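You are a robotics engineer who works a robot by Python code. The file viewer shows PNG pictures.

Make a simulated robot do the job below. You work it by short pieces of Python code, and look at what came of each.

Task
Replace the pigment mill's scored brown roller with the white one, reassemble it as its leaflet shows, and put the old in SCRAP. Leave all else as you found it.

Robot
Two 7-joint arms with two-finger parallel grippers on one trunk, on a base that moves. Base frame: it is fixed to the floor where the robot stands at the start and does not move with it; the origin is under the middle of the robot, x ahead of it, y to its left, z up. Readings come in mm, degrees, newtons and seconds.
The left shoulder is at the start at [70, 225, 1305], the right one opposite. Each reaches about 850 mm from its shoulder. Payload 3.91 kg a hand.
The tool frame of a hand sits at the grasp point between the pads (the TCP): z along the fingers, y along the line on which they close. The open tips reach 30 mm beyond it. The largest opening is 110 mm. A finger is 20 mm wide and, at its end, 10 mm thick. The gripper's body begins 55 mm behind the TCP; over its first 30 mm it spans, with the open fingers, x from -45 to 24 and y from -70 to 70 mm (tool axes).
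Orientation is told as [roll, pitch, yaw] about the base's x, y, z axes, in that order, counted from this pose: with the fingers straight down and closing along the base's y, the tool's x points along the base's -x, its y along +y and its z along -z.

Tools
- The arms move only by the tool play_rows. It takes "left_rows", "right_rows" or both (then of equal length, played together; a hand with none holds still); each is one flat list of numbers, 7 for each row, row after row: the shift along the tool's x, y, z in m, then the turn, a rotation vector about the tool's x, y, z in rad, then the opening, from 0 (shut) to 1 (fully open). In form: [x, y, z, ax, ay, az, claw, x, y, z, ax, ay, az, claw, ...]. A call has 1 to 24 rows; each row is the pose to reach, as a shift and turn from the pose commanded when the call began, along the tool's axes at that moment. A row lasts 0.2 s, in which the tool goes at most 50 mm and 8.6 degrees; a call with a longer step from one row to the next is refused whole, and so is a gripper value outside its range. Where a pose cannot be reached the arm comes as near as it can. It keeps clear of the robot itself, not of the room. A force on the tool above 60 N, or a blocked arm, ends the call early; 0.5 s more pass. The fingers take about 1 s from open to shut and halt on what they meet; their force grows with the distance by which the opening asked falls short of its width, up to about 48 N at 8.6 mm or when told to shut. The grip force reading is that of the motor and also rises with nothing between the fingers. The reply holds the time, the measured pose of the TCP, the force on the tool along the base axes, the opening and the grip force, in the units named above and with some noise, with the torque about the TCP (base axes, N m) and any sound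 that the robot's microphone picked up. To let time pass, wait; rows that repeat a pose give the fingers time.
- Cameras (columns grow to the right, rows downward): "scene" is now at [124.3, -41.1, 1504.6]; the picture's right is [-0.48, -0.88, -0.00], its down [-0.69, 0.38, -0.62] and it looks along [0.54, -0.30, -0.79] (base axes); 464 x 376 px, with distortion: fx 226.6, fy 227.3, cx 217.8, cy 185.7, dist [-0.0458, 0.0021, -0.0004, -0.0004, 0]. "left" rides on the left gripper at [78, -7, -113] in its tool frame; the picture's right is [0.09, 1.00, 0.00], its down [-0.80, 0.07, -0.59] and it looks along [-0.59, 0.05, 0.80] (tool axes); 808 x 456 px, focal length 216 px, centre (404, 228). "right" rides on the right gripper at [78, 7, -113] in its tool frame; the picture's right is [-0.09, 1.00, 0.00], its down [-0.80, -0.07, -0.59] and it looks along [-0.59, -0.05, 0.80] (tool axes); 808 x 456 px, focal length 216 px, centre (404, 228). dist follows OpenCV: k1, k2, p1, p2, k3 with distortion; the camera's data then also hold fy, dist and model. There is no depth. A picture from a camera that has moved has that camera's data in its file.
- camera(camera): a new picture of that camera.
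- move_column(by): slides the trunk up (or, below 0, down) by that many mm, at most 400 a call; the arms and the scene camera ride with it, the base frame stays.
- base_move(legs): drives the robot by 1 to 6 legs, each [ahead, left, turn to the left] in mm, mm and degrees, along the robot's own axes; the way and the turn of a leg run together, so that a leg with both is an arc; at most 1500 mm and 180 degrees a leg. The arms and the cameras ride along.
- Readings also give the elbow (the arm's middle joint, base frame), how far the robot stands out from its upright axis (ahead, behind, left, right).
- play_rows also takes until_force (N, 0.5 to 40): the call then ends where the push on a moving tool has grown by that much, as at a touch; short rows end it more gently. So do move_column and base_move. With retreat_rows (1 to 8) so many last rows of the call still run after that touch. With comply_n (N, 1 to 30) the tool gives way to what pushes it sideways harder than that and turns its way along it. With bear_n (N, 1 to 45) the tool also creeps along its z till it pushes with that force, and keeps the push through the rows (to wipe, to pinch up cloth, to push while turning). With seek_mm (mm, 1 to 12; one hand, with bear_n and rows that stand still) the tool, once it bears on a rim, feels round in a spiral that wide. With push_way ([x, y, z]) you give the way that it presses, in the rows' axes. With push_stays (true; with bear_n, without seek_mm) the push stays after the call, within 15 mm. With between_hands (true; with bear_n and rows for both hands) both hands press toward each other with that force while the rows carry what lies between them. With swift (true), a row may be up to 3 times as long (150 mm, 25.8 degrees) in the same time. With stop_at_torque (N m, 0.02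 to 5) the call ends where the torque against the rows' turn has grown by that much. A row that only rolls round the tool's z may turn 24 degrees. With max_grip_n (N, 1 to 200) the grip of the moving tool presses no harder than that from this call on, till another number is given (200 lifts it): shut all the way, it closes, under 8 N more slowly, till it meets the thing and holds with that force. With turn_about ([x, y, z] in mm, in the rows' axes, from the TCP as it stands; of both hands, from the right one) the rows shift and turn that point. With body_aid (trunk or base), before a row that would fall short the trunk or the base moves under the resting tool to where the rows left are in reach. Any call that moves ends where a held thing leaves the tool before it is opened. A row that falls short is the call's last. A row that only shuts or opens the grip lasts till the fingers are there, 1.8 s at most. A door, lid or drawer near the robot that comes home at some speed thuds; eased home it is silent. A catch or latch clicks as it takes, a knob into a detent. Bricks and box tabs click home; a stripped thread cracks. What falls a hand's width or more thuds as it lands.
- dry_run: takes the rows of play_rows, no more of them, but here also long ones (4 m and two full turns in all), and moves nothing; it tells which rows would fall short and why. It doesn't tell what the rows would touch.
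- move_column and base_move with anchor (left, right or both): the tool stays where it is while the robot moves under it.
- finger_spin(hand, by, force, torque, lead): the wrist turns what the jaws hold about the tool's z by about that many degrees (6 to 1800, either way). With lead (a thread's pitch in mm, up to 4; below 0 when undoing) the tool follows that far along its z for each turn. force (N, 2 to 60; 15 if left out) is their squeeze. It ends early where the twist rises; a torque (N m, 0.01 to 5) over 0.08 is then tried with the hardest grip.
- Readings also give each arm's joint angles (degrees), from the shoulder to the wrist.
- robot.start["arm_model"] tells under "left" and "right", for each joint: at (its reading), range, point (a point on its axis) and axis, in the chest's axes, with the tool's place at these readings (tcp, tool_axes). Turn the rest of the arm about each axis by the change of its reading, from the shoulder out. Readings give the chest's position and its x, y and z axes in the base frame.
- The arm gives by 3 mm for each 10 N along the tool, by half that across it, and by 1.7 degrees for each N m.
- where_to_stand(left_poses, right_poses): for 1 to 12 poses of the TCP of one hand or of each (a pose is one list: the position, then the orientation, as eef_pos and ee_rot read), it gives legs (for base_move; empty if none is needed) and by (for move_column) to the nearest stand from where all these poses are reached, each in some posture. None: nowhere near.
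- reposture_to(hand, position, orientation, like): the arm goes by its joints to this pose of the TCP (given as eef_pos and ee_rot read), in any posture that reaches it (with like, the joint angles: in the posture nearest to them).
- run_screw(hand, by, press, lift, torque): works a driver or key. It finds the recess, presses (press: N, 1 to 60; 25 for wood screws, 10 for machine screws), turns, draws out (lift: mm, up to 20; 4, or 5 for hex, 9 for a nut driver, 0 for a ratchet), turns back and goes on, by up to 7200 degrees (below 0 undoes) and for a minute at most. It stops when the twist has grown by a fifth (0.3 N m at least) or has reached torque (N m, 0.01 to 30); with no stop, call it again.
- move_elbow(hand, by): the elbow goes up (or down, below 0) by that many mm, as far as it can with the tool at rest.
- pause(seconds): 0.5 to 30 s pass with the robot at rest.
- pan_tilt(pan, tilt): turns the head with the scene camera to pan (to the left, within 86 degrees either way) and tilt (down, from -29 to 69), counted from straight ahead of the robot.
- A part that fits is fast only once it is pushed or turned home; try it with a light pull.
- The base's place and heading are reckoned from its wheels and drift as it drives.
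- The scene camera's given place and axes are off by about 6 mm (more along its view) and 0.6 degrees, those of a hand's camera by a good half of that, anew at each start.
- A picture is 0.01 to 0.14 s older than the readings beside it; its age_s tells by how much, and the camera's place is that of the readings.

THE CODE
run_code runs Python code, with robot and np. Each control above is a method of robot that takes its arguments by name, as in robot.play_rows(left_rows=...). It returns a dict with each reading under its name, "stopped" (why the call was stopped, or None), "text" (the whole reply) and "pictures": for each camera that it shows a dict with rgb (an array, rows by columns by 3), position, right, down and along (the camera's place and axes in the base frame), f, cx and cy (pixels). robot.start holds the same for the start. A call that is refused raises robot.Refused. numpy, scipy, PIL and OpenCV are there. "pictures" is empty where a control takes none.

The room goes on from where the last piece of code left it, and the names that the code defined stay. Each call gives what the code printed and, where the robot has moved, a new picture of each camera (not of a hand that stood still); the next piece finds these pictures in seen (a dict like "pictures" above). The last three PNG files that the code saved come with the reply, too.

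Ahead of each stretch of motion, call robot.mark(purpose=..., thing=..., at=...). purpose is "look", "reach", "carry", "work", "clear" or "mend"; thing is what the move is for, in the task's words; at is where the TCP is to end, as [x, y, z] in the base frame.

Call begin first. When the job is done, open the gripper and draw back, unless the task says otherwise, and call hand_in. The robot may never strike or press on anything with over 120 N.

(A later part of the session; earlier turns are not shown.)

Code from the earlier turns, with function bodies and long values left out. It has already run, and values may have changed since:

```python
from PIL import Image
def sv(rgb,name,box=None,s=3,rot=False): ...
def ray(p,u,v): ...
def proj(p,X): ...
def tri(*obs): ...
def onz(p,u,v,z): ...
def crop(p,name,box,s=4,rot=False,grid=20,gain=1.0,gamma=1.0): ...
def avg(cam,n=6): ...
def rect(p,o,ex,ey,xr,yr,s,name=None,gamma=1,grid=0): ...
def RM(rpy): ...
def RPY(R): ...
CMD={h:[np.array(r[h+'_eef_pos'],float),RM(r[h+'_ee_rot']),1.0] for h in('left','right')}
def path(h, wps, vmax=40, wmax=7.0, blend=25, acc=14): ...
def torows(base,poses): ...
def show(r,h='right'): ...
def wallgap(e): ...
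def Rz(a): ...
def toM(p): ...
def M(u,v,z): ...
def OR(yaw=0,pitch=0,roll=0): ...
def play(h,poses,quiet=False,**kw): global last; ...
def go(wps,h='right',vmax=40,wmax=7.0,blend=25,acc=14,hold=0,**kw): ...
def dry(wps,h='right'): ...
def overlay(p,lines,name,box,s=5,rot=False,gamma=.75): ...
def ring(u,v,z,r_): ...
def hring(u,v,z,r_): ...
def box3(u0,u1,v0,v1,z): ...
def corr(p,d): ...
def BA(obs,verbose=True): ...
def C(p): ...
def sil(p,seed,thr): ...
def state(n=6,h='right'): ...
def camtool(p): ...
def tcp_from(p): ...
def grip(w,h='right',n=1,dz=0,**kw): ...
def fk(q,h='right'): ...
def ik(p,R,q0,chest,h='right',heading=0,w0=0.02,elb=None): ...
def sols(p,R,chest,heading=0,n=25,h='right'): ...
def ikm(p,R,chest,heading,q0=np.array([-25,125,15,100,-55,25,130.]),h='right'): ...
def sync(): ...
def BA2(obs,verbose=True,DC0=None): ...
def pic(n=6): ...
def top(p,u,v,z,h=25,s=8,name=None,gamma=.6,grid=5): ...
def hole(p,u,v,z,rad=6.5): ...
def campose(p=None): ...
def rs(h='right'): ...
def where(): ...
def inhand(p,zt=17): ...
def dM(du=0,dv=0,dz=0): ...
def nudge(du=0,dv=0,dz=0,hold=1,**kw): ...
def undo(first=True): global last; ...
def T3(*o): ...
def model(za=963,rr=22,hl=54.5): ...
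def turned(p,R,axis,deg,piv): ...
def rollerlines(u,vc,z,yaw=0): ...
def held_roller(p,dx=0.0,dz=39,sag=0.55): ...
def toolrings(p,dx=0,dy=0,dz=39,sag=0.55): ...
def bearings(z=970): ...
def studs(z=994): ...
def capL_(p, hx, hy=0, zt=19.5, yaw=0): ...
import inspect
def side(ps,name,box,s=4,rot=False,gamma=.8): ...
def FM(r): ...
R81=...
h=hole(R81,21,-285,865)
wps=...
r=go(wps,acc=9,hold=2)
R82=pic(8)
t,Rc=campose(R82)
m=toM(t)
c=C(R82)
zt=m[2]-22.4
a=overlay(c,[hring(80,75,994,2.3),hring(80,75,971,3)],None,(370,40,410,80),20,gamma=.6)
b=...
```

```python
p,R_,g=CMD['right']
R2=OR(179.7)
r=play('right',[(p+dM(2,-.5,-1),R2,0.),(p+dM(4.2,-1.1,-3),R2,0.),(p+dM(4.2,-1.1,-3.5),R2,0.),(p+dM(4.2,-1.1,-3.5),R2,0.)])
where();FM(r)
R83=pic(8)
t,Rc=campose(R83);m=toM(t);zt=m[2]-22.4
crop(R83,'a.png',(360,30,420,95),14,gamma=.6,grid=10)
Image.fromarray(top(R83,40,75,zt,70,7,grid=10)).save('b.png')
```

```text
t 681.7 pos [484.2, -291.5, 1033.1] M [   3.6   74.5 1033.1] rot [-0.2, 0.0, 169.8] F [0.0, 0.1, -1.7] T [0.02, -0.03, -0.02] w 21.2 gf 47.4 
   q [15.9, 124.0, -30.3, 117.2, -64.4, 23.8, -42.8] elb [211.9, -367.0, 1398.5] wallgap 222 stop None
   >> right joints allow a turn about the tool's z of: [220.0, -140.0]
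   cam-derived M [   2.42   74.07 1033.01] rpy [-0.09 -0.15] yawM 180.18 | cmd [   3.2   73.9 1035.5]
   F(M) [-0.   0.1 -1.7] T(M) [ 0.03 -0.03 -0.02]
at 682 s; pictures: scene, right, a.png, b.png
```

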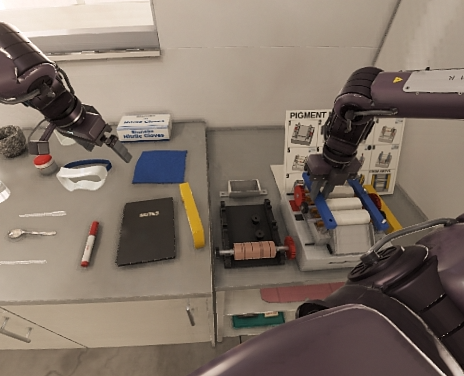

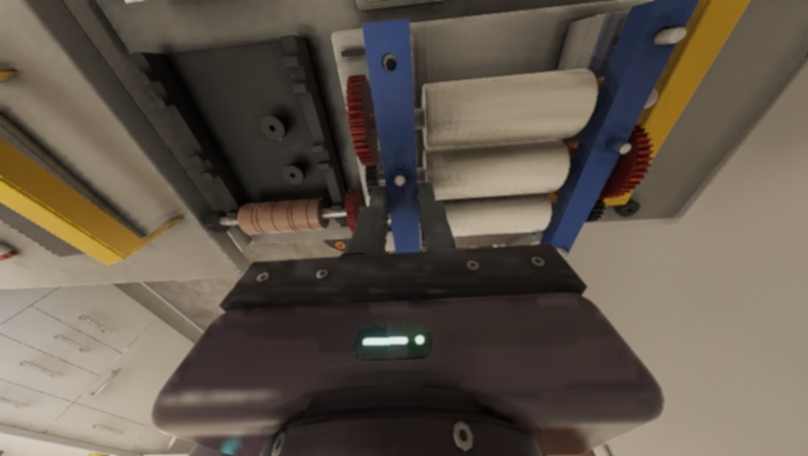

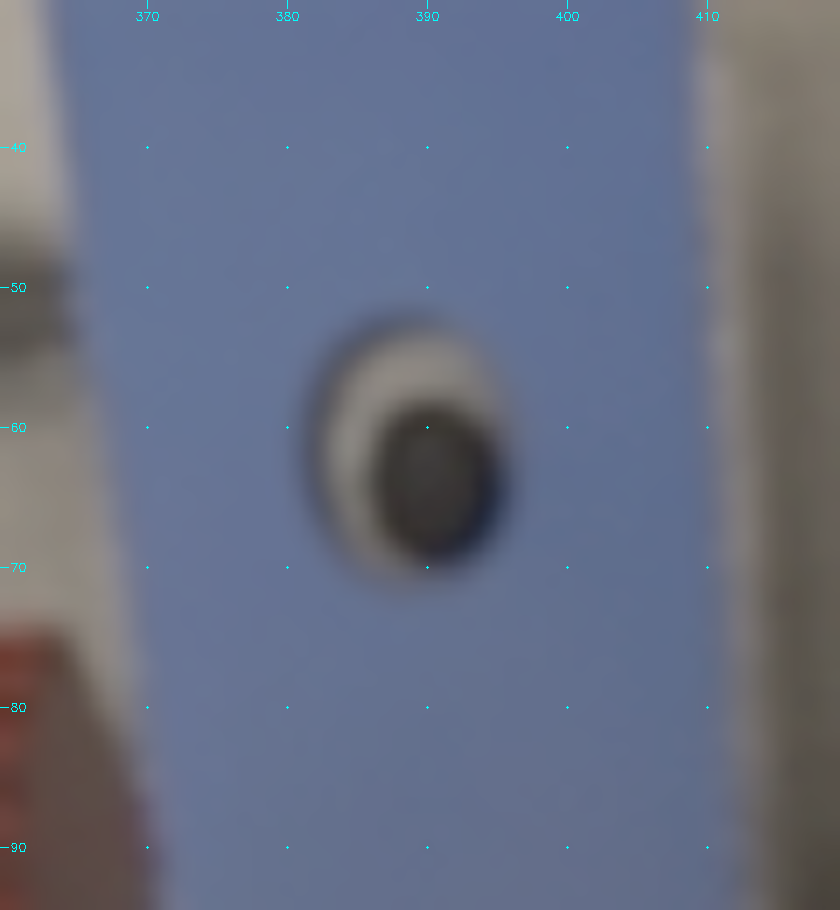

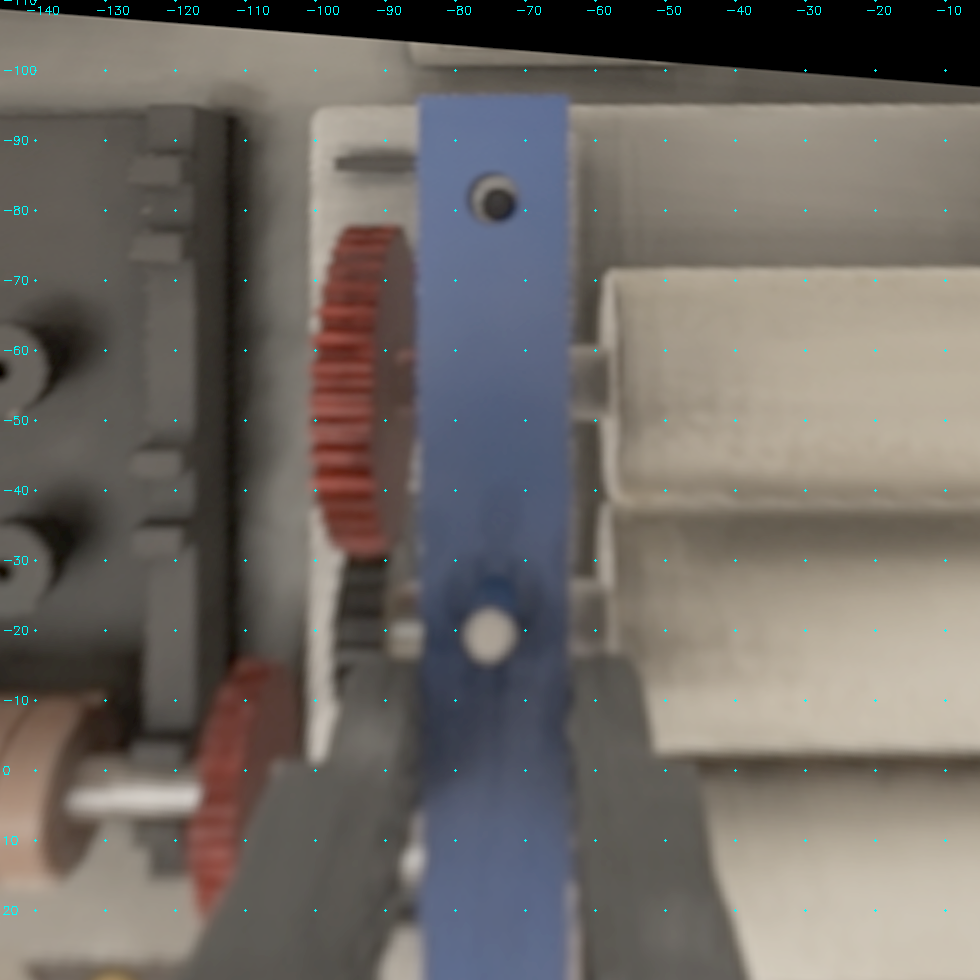

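```python
p,R_,g=CMD['right']
r=play('right',[(p+dM(-.5,-.3,-d),R_,0.) for d in (1,3,5.5,8,10.5,13,16,19,21.5,24,26,27.5)],until_force=6)
where();FM(r)
R84=pic(8)
crop(R84,'a.png',(330,0,490,260),4,gamma=.7)
L84=avg('left');crop(L84,'b.png',(20,110,220,280),5,rot=True,gamma=.7)
```

```text
t 684.3 pos [483.4, -291.6, 1016.2] M [   2.9   74.2 1016.2] rot [0.1, -0.2, 169.3] F [-0.8, -0.2, 0.1] T [-0.07, 0.02, -0.02] w 21.2 gf 48.0 
   q [14.7, 122.1, -31.2, 117.0, -63.2, 21.4, -42.2] elb [221.8, -368.7, 1391.4] wallgap 222 stop stopped in row 10 (right hand): the force on the tool changed by as much as was asked; the commanded pose now lies on the row's line, as far along as the tool got
   >> right joints allow a turn about the tool's z of: [220.0, -140.0]
   >> stopped in row 10 (right hand): the force on the tool changed by as much as was asked; the commanded pose now lies on the row's line, as far along as the tool got
   cam-derived M [   0.56   74.75 1016.64] rpy [-0.07 -0.24] yawM 179.94 | cmd [   2.86   74.22 1016.2 ]
   F(M) [-0.8 -0.3  0.1] T(M) [-0.07  0.01 -0.02]
at 684 s; pictures: scene, right, a.png, b.png
```

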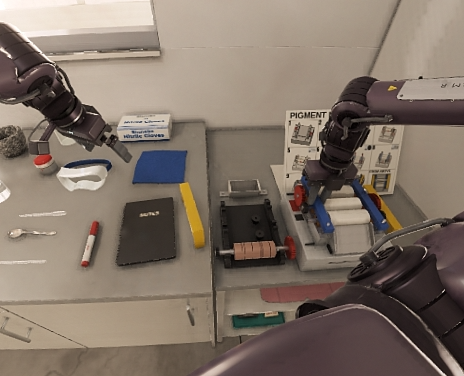

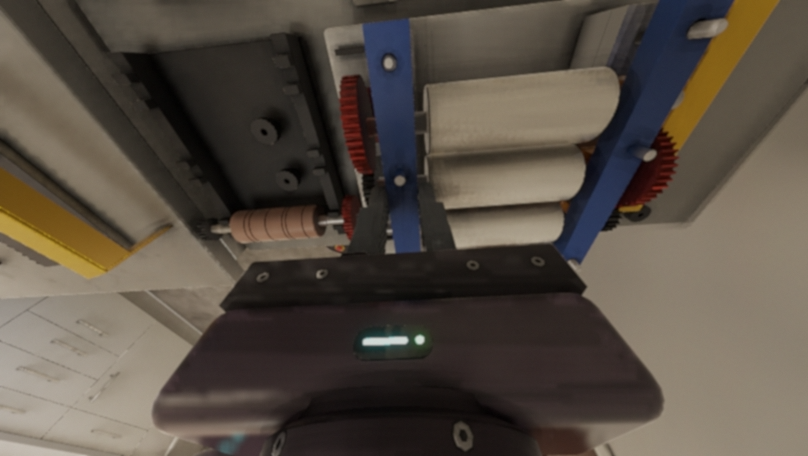

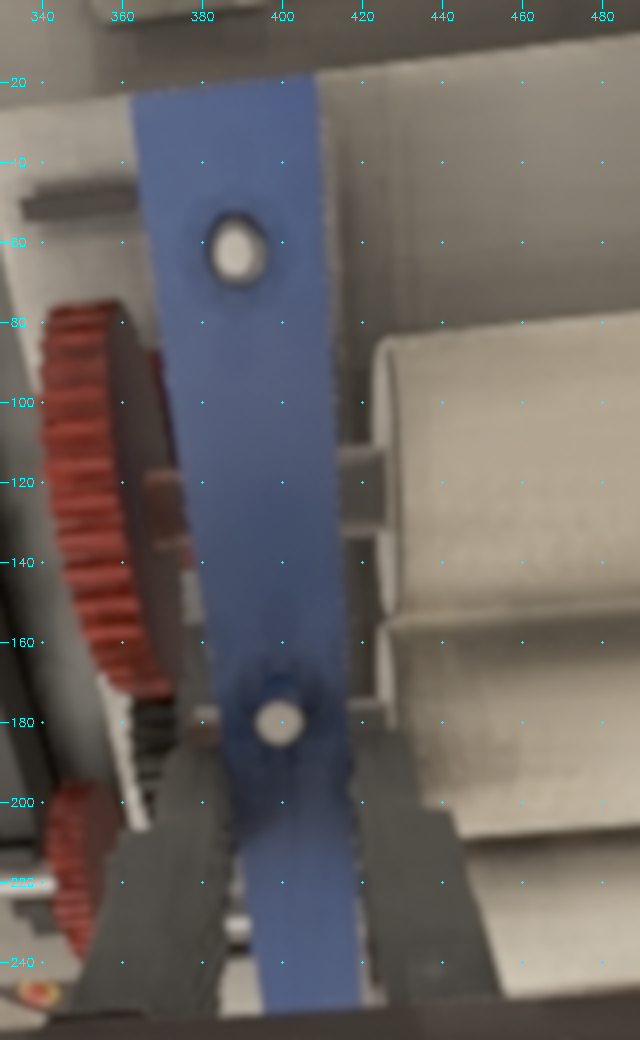

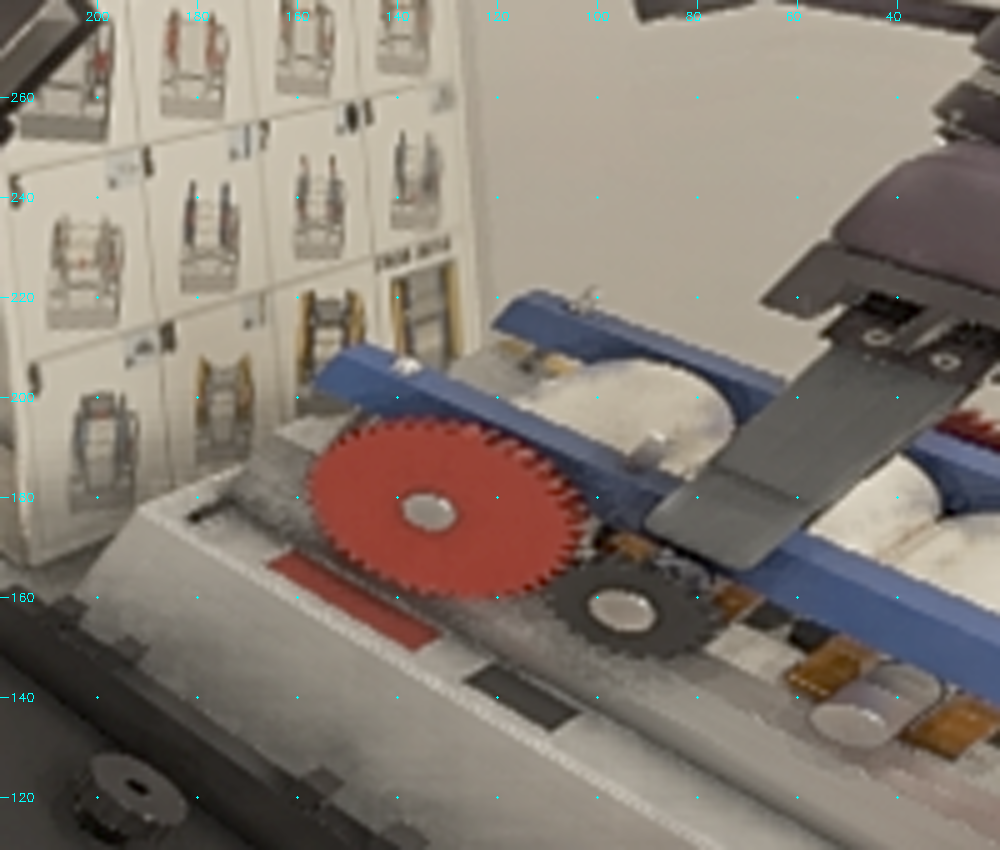

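```python
robot.mark(purpose='work',thing='left bearing cap',at=M(1,75,1009).tolist())
p,R_,g=CMD['right']
r=play('right',[(p,R_,0.)]*8,bear_n=6)
where();FM(r)
R85=pic(8)
side([R84,R85],'a.png',(330,0,490,260),4)
```

```text
t 686.2 pos [483.1, -291.4, 1016.0] M [   2.5   74.4 1016. ] rot [0.3, -0.1, 169.4] F [-0.1, -2.4, 3.9] T [-0.16, 0.05, -0.02] w 21.2 gf 47.6 
   q [14.4, 122.1, -31.0, 117.2, -63.3, 21.0, -42.0] elb [221.8, -368.7, 1391.4] wallgap 222 stop None
   >> right joints allow a turn about the tool's z of: [220.0, -140.0]
   cam-derived M [   2.63   74.73 1016.42] rpy [ 0.33 -0.04] yawM 179.96 | cmd [   2.52   74.36 1016.  ]
   F(M) [ 0.3 -2.4  3.9] T(M) [-0.17  0.02 -0.02]
at 686 s; pictures: scene, a.png
```

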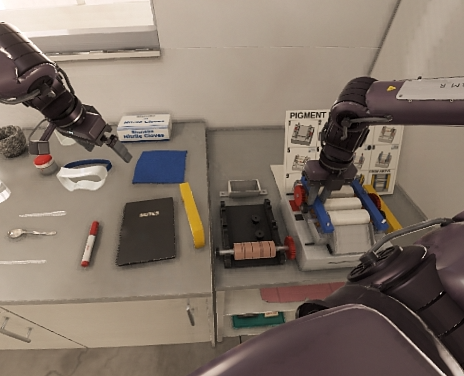

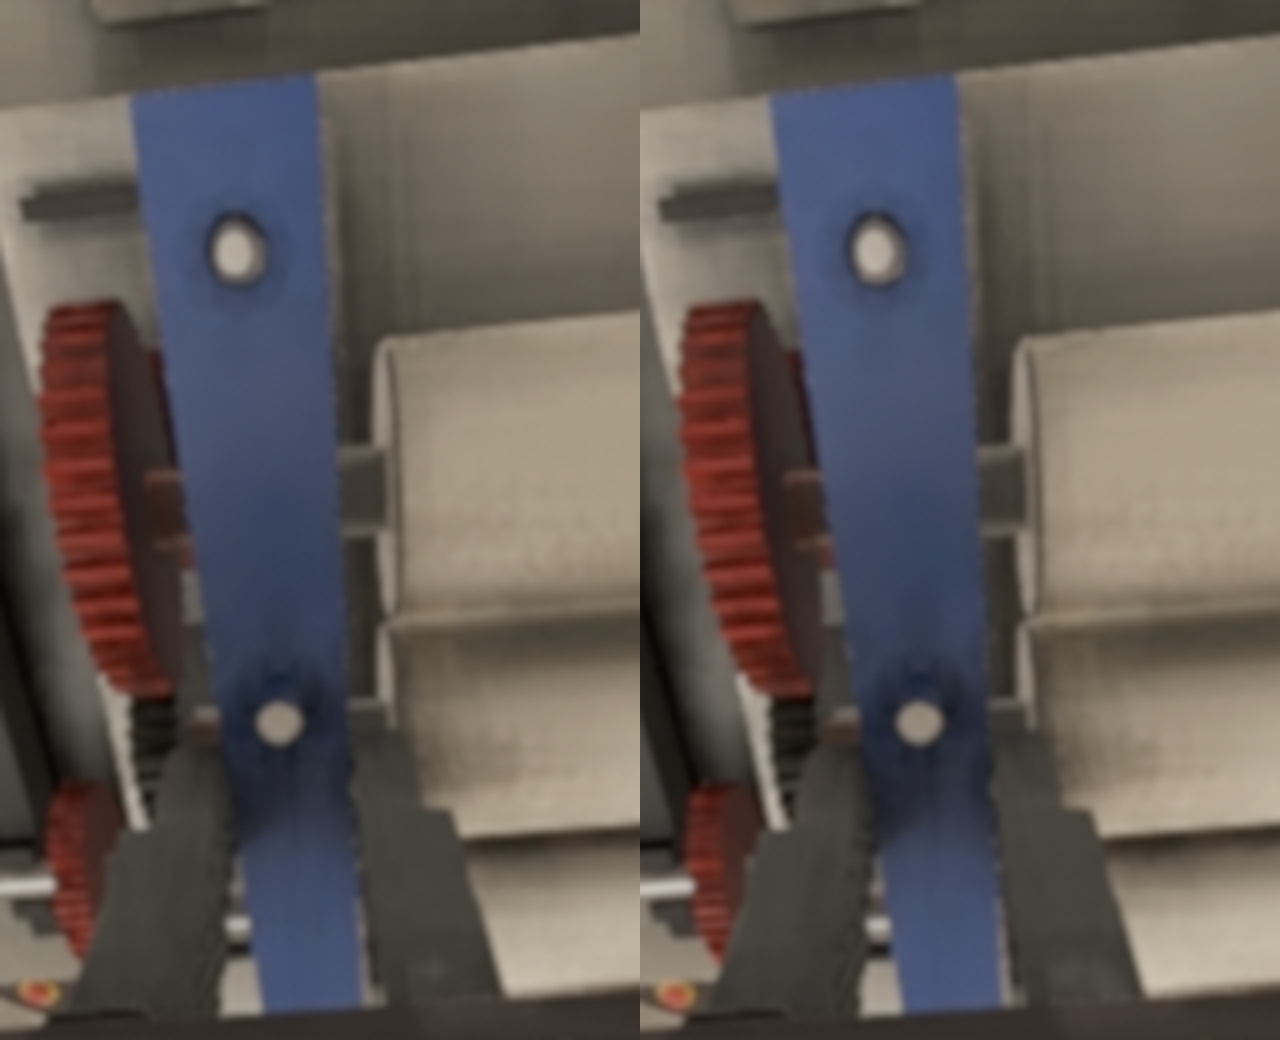

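```python
robot.mark(purpose='clear',thing='left bearing cap',at=M(1,75,1019).tolist())
p,R_,g=CMD['right']
r=play('right',[(p+[0,0,2.5],R_,0.),(p+[0,0,2.5],R_,30/110),(p+[0,0,2.5],R_,30/110)])
where();FM(r)
R86=pic(8)
side([R85,R86],'a.png',(330,0,490,260),4)
L86=avg('left');crop(L86,'b.png',(0,60,220,280),4,rot=True,gamma=.7)
```

```text
t 687.3 pos [484.7, -291.4, 1017.3] M [   4.1   74.6 1017.3] rot [0.1, -0.3, 169.5] F [-0.2, -0.2, -0.3] T [0.01, -0.02, -0.01] w 30.0 gf 0.0 
   q [14.3, 122.1, -30.6, 117.0, -63.6, 21.3, -42.0] elb [220.9, -371.7, 1389.7] wallgap 219 stop None
   >> right joints allow a turn about the tool's z of: [220.0, -140.0]
   cam-derived M [   3.63   75.84 1017.21] rpy [ 0.2  -0.25] yawM 179.9 | cmd [   2.52   74.36 1018.5 ]
   F(M) [-0.2 -0.2 -0.3] T(M) [ 0.01 -0.02 -0.01]
at 687 s; pictures: scene, right, a.png, b.png
```

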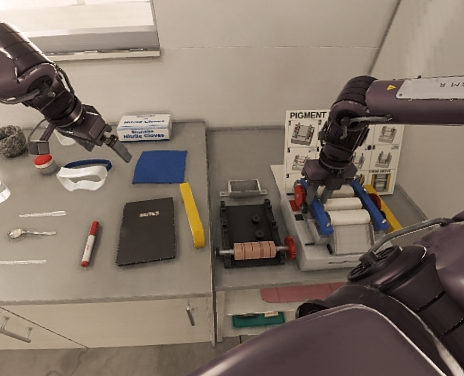

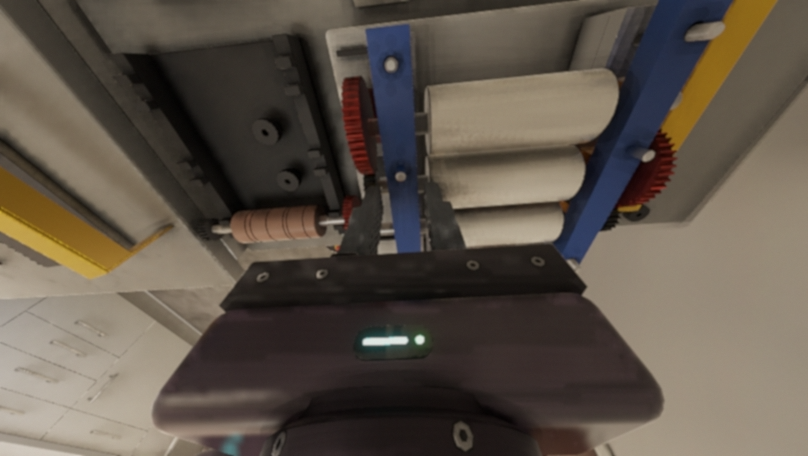

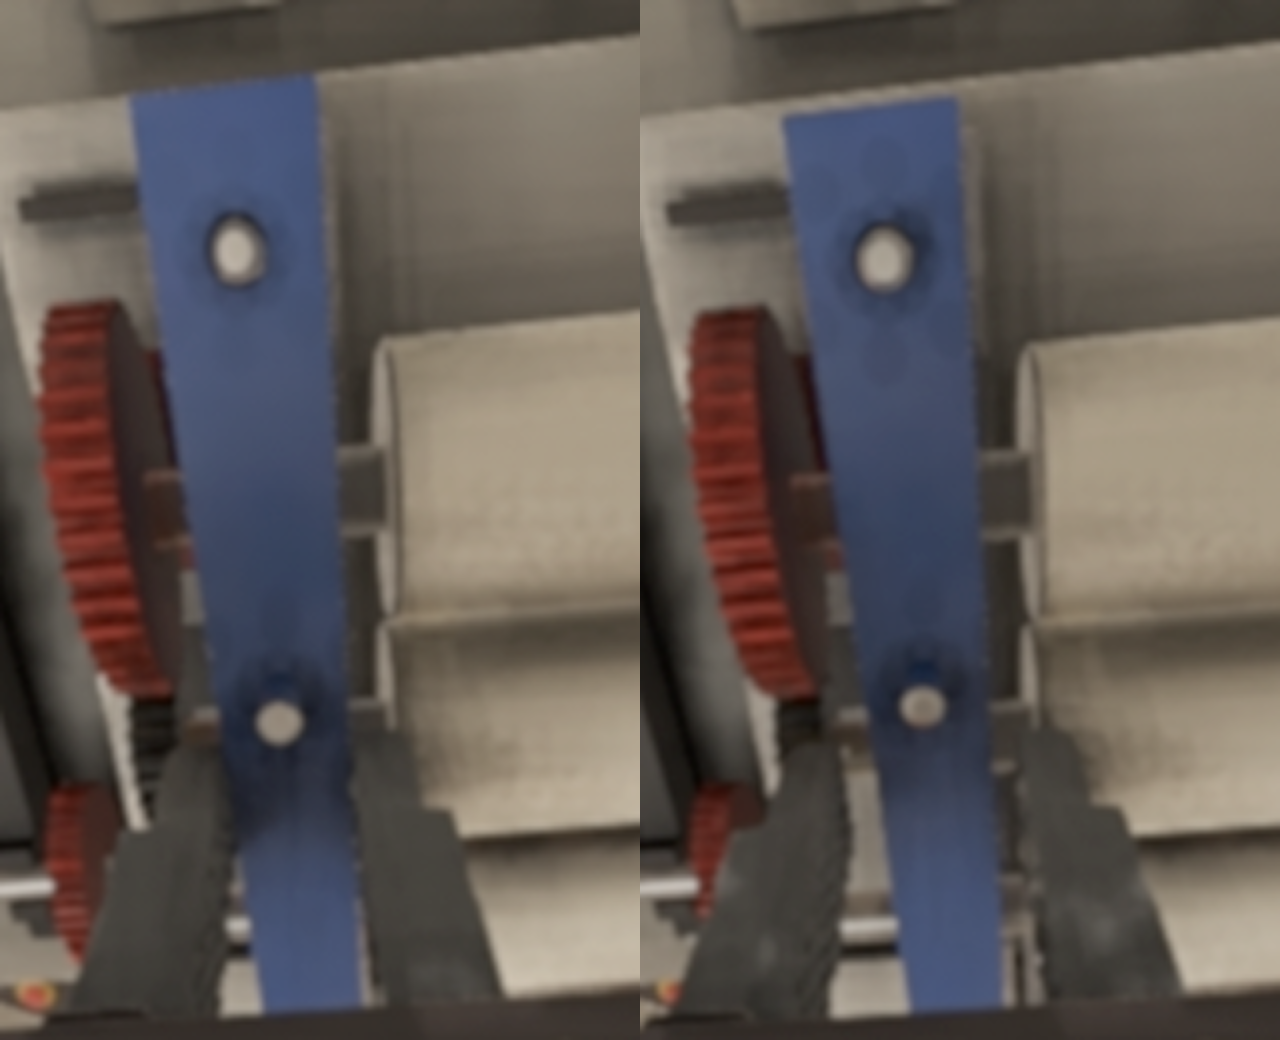

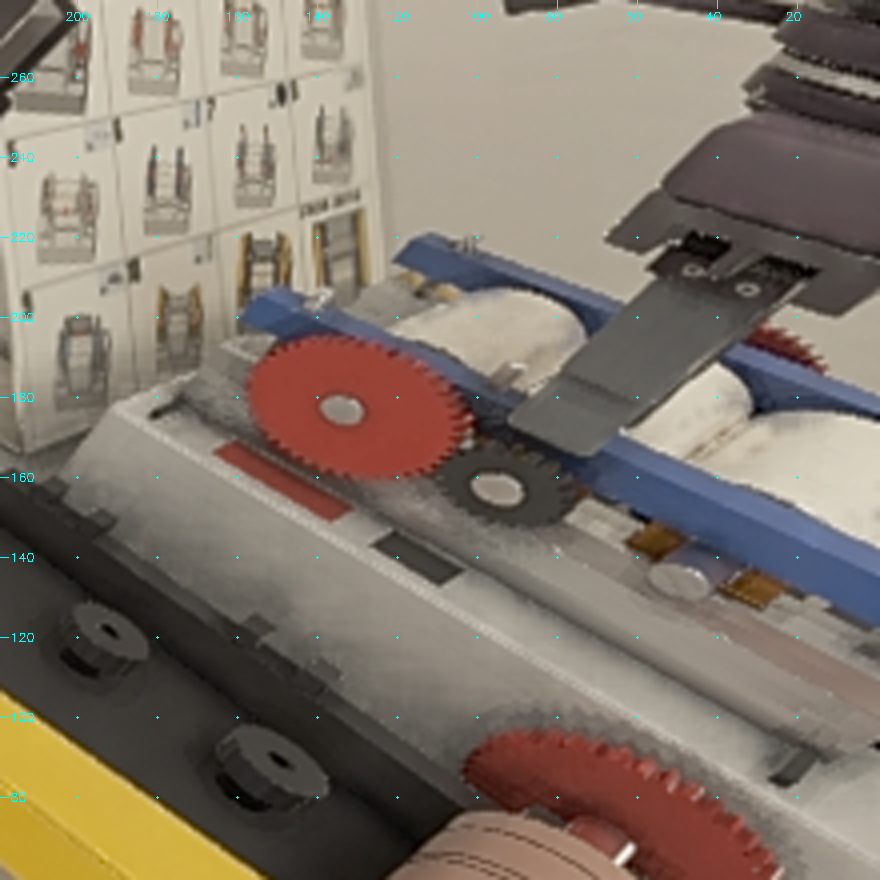

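```python
c=C(R86)
b=overlay(c,[[(-94,64,986),(94,64,986),(94,86,986),(-94,86,986)],[(-94,-64,986),(94,-64,986),(94,-86,986),(-94,-86,986)],hring(80,75,994,2.3),hring(22.5,75,997,3.5),hring(22.5,-75,997,3.5)],'a.png',(340,0,740,260),4,gamma=.7)
print(hole(R86,36,221.6,878),hole(R86,-22,221.2,878))
print(hole(R83,36,221.6,878),hole(R83,-22,221.2,878))
```

```text
[ 35.38 224.17] [-22.13 223.1 ]
[ 34.62 223.2 ] [-22.56 222.18]
at 687 s; pictures: a.png
```

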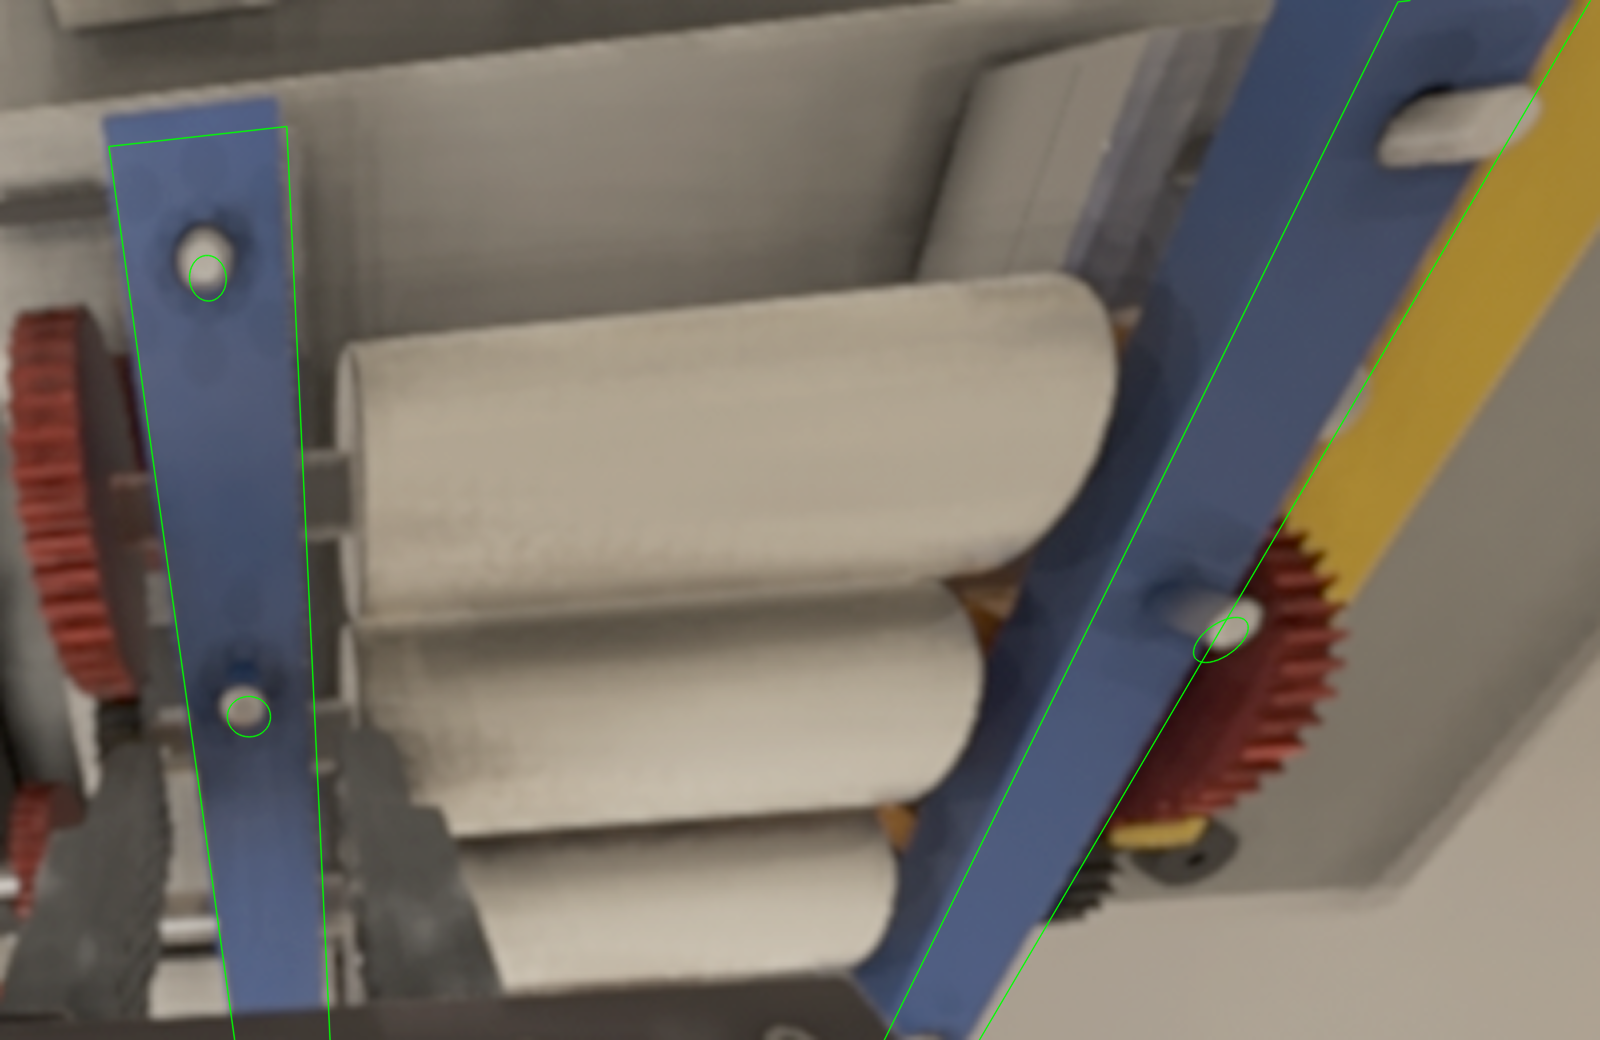

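```python
robot.mark(purpose='reach',thing='cap nut (rear left)',at=M(36,222,896).tolist())
wps=[(M(3,76,1045),OR(180),34),(M(24,175,1040),OR(180),40),(M(36,222,985),OR(180),42),(M(36,222,930),OR(180),42)]
dry(wps)
r=go(wps,acc=10,hold=1)
p,Rc=where()
R87=pic(6)
h=hole(R87,36,222,878);print(h,hole(R87,-22,222,878))
Image.fromarray(top(R87,10,222,878,60,7,grid=10)).save('a.png')
```

```text
every row is in reach
t 690.1 pos [542.1, -149.4, 929.6] M [ 34.8 224.7 929.6] rot [-0.5, -0.2, 169.5] F [-0.3, 0.0, -0.7] T [-0.02, -0.02, -0.01] w 42.3 gf 0.1 
   q [-40.2, 125.0, 13.8, 111.1, -51.0, 13.8, -18.7] elb [357.6, -306.3, 1364.8] wallgap 310 stop None
   >> right joints allow a turn about the tool's z of: [200.0, -160.0]
   cam-derived M [ 33.72 223.82 929.35] rpy [-0.43 -0.22] yawM 180.01 | cmd [ 36. 222. 930.]
[ 34.12 223.16] [-23.81 222.22]
at 690 s; pictures: scene, right, a.png
```

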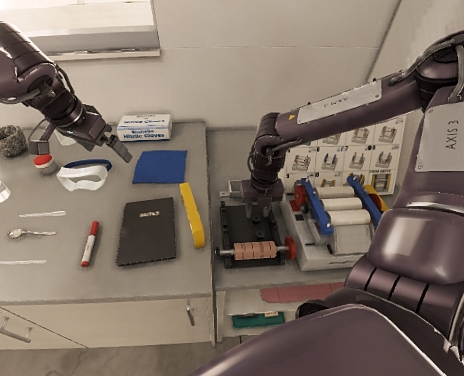

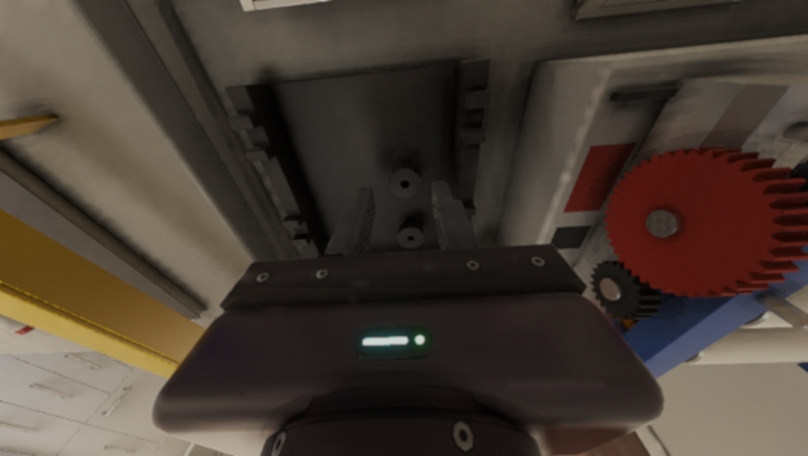

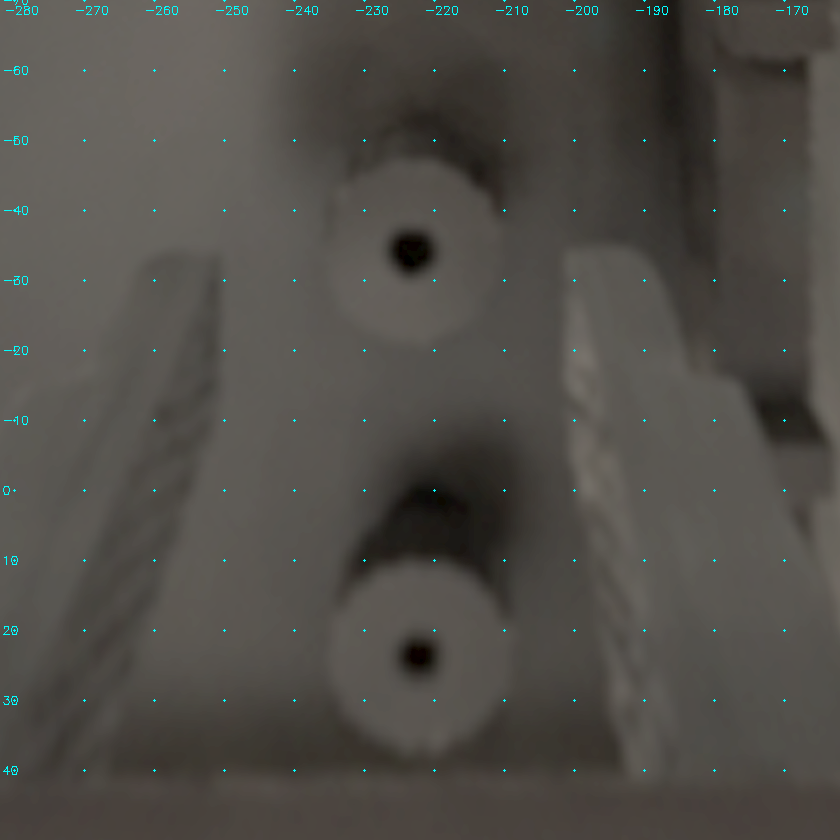

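```python
r=go([(M(35.8,221.6,896),OR(180),40)],vmax=12,acc=6,hold=1,until_force=6)
p,Rc=where()
R88=pic(6)
print('nut in tool',inhand(R88,p[2]-878))
if not r['stopped']:
    r=grip(0,max_grip_n=20);FM(r)
    R89=pic(6);p,Rc=where();print('nut in tool',inhand(R89,p[2]-878))
```

```text
t 692.0 pos [542.7, -152.1, 895.1] M [ 35.9 222.2 895.1] rot [-0.5, 0.0, 169.5] F [0.1, 0.7, 0.6] T [-0.01, -0.02, 0.0] w 40.1 gf 0.1 
   q [-47.1, 125.7, 14.6, 108.9, -46.5, 10.9, -18.5] elb [371.9, -302.3, 1350.4] wallgap 316 stop None
   >> right joints allow a turn about the tool's z of: [200.0, -160.0]
   cam-derived M [ 35.5  222.45 896.24] rpy [-0.38  0.08] yawM 179.91 | cmd [ 35.8 221.6 896. ]
nut in tool [-1.11 -0.11 18.24]
t 693.4 pos [542.7, -152.3, 894.9] M [ 35.9 222.  894.9] rot [-0.6, 0.2, 169.5] F [0.1, 0.3, -0.5] T [-0.03, 0.0, 0.01] w 25.4 gf 16.7 
   q [-47.0, 125.6, 14.5, 109.0, -46.4, 10.7, -18.6] elb [373.7, -300.4, 1346.8] wallgap 319 stop None
   >> right joints allow a turn about the tool's z of: [200.0, -160.0]
   F(M) [ 0.   0.3 -0.5] T(M) [-0.03 -0.01  0.01]
   cam-derived M [ 33.51 221.84 895.85] rpy [-0.48  0.08] yawM 179.93 | cmd [ 35.8 221.6 896. ]
nut in tool [-0.7  -0.27 17.85]
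at 693 s; pictures: scene, right
```

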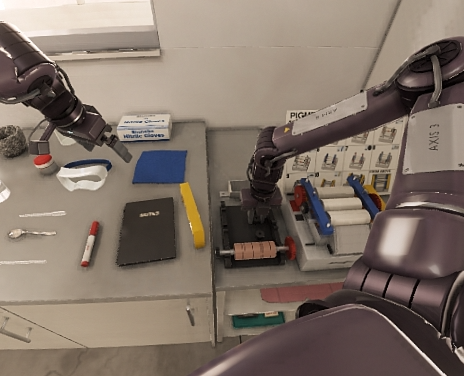

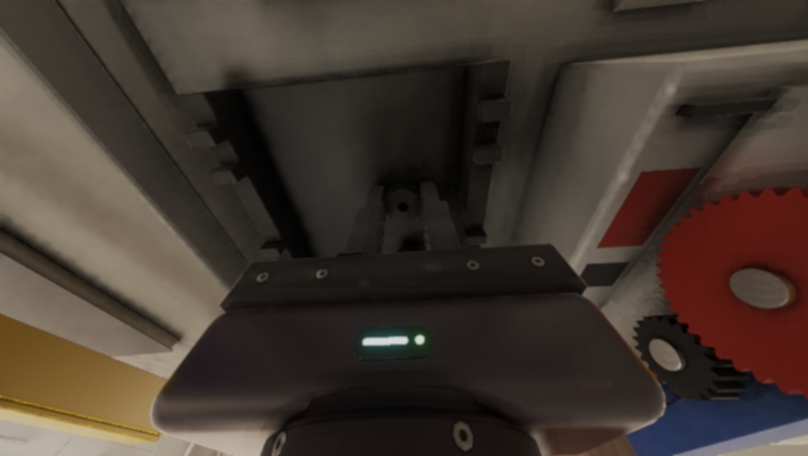

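```python
robot.mark(purpose='carry',thing='cap nut (rear left)',at=M(80,75,1031).tolist())
wps=[(M(38,220,985),OR(180),None),(M(55,170,1065),OR(180),None),(M(78,85,1078),OR(180),None),(M(81,75,1063),OR(180),None)]
dry(wps)
r=go(wps,acc=9,hold=2)
p,Rc=where()
R90=pic(8)
print('nut in tool',inhand(R90,17.8))
crop(R90,'a.png',(370,140,440,230),11,gamma=.6,grid=10)
Image.fromarray(top(R90,80,75,994,25,16,grid=5)).save('b.png')
```

```text
every row is in reach
t 696.4 pos [561.1, -305.2, 1059.8] M [  81.7   74.9 1059.8] rot [-0.3, 0.0, 169.5] F [-0.5, 0.2, -0.2] T [0.0, 0.0, 0.02] w 25.4 gf 16.6 
   q [-5.3, 122.7, -10.1, 98.2, -68.4, 29.9, -48.8] elb [270.4, -348.9, 1396.4] wallgap 251 stop None
   >> right joints allow a turn about the tool's z of: [220.0, -140.0]
   cam-derived M [  81.81   75.98 1061.05] rpy [-0.13 -0.03] yawM 179.98 | cmd [  81.   75. 1063.]
nut in tool [-0.5  -0.41 17.8 ]
at 696 s; pictures: scene, right, a.png, b.png
```

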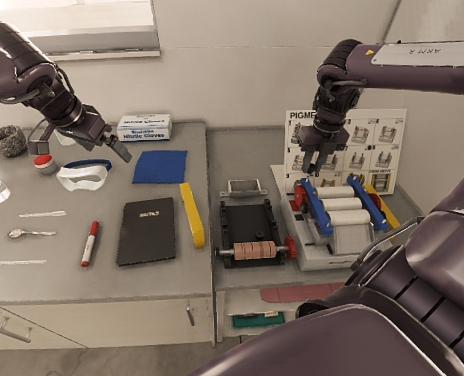

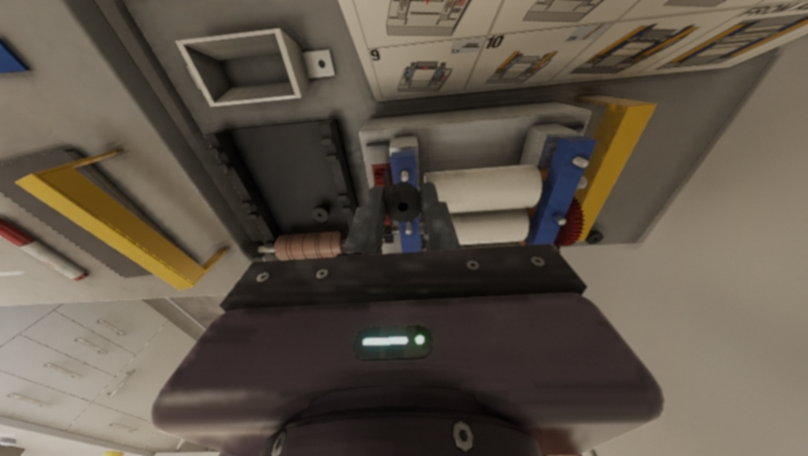

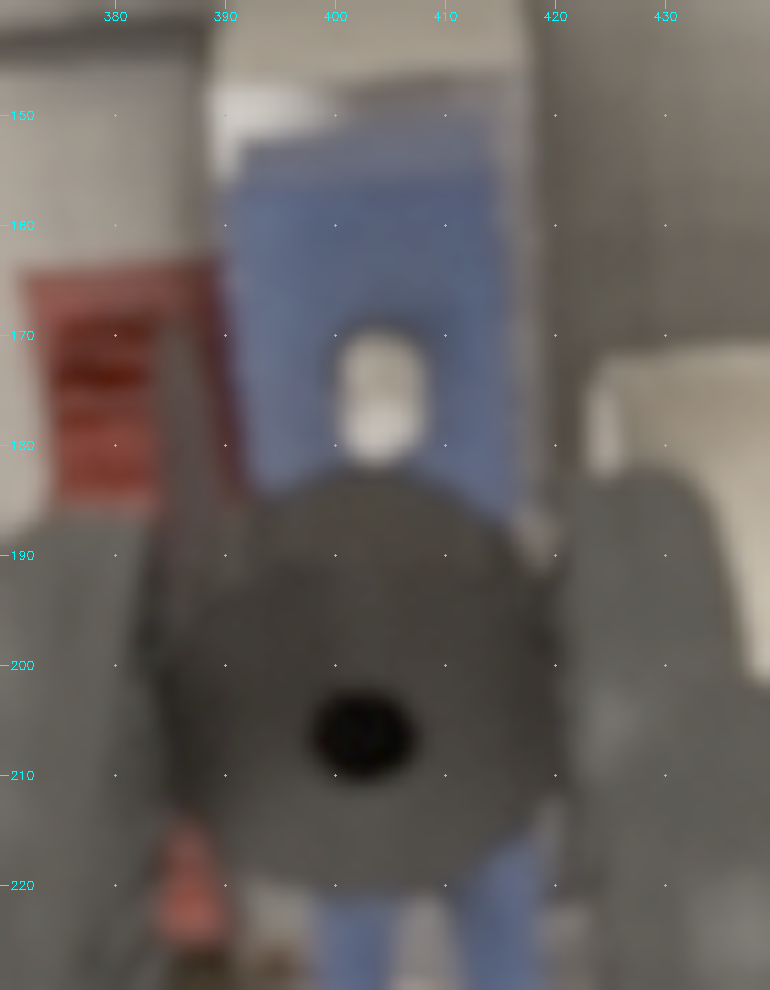

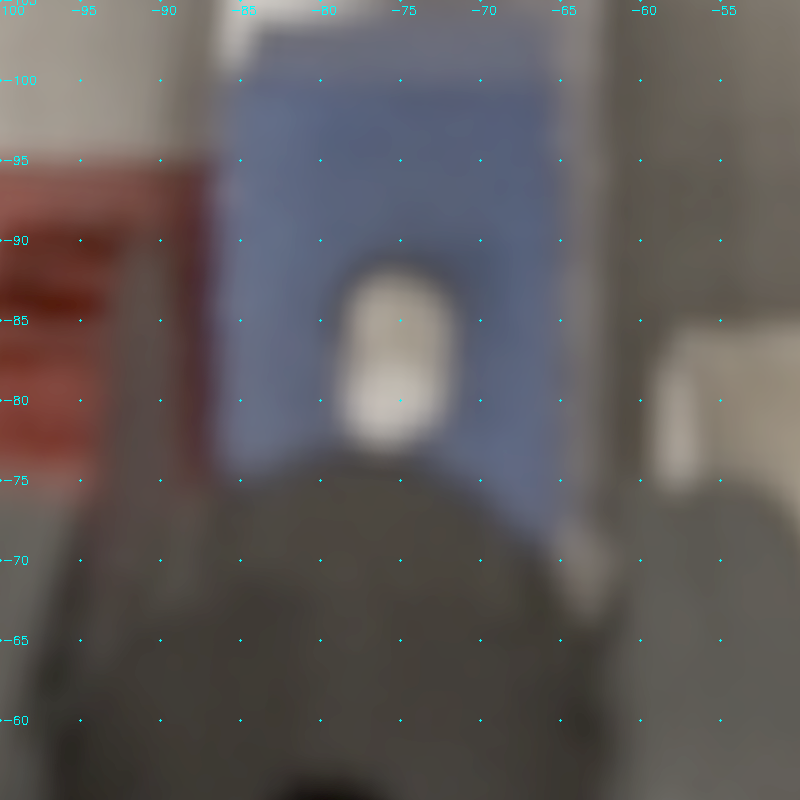

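```python
p,R_,g=CMD['right']
r=play('right',[(p+dM(0,-.7,-d),R_,0.) for d in (4,9,14,18,21,24,26.5,29,31.5,34,36,38)],until_force=4)
p,Rc=where();FM(r)
R91=pic(8)
print('nut in tool',inhand(R91,17.8))
a=top(R90,85,75,986,25,12,grid=5);b=top(R91,85,75,986,25,12,grid=5)
Image.fromarray(np.hstack([a,b])).save('a.png')
L91=avg('left');crop(L91,'b.png',(90,160,180,250),10,rot=True,gamma=.7)
```

```text
t 699.2 pos [561.2, -305.9, 1029.0] M [  82.    74.3 1029. ] rot [-0.3, 0.0, 169.5] F [-0.6, -0.1, 0.4] T [-0.03, 0.0, -0.02] w 25.4 gf 16.6 
   q [-7.4, 119.9, -10.9, 98.7, -65.7, 26.4, -47.8] elb [277.2, -356.4, 1383.6] wallgap 245 stop stopped in row 11 (right hand): the force on the tool changed by as much as was asked; the commanded pose now lies on the row's line, as far along as the tool got
   >> right joints allow a turn about the tool's z of: [220.0, -140.0]
   >> stopped in row 11 (right hand): the force on the tool changed by as much as was asked; the commanded pose now lies on the row's line, as far along as the tool got
   cam-derived M [  81.65   74.62 1028.31] rpy [-0.31  0.09] yawM 180.0 | cmd [  81.96   74.26 1029.  ]
   F(M) [-0.6 -0.2  0.4] T(M) [-0.03 -0.01 -0.02]
nut in tool [-0.65 -0.39 17.8 ]
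at 699 s; pictures: scene, right, a.png, b.png
```

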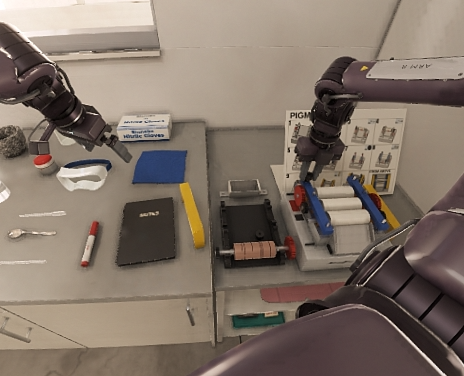

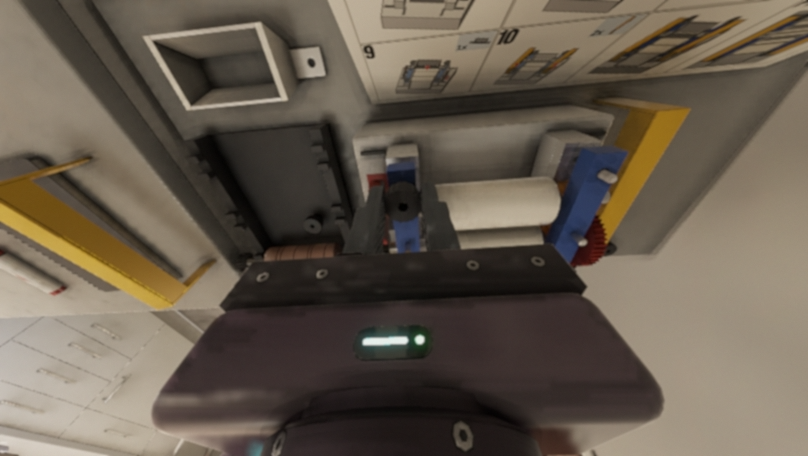

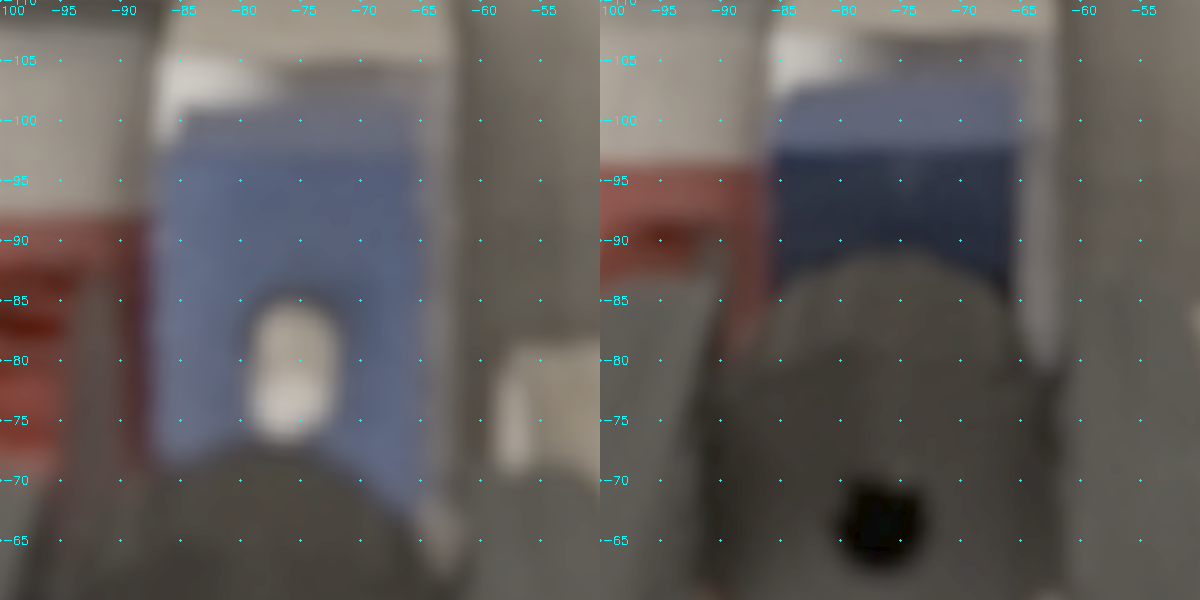

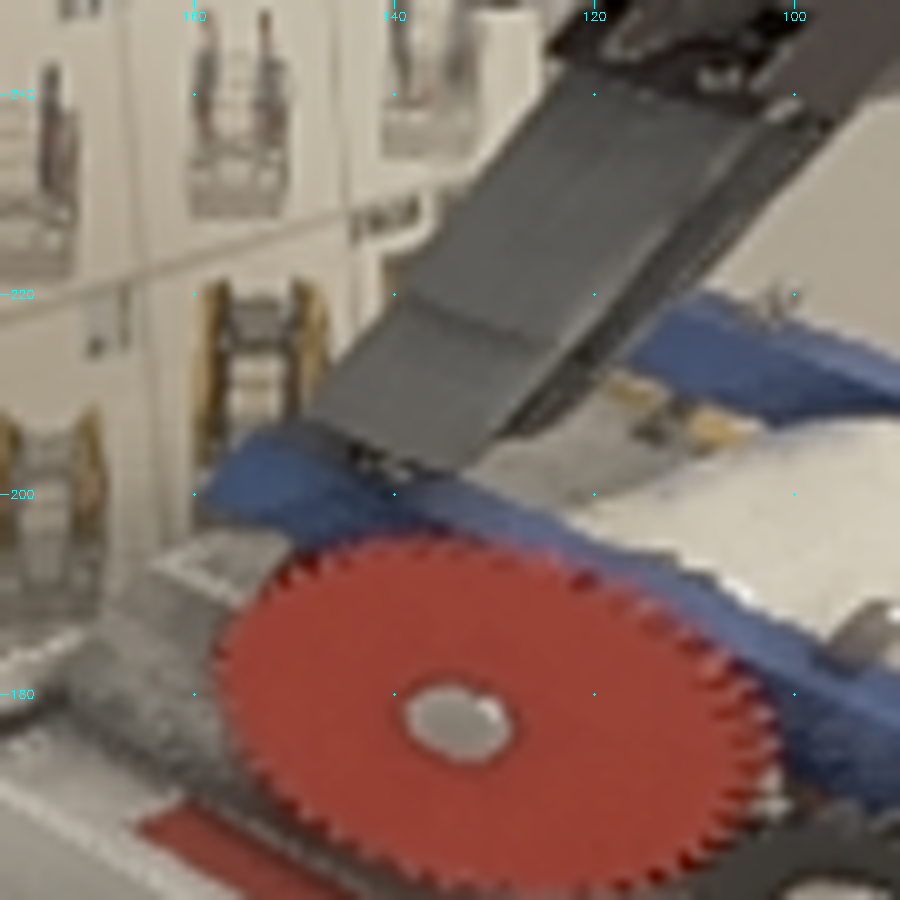

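```python
robot.mark(purpose='work',thing='cap nut (rear left)',at=M(81,75,1025).tolist())
last=robot.finger_spin(hand='right',by=1800,force=20,lead=1.25,torque=0.4);show(last)
p,Rc=where()
R92=pic(6)
L92=avg('left');crop(L92,'b.png',(90,160,180,250),10,rot=True,gamma=.7)
```

```text
t 759.5 pos [561.5, -305.5, 1027.1] M [  82.2   74.7 1027.1] rot [0.0, -0.7, -31.0] F [-0.6, 0.6, -0.9] T [0.01, 0.03, -0.03] w 39.2 gf 0.1 
   q [-7.0, 103.9, 3.5, 95.3, -84.4, 12.6, 146.2] elb [277.6, -385.1, 1312.0] wallgap 217 stop None
   >> fingers rolled: 1100.0
   >> strokes: 7
   cam-derived M [  80.66   75.   1025.62] rpy [ 0.01 -0.67] yawM -20.47 | cmd [  81.96   74.26 1029.  ]
at 760 s; pictures: scene, right, b.png
```

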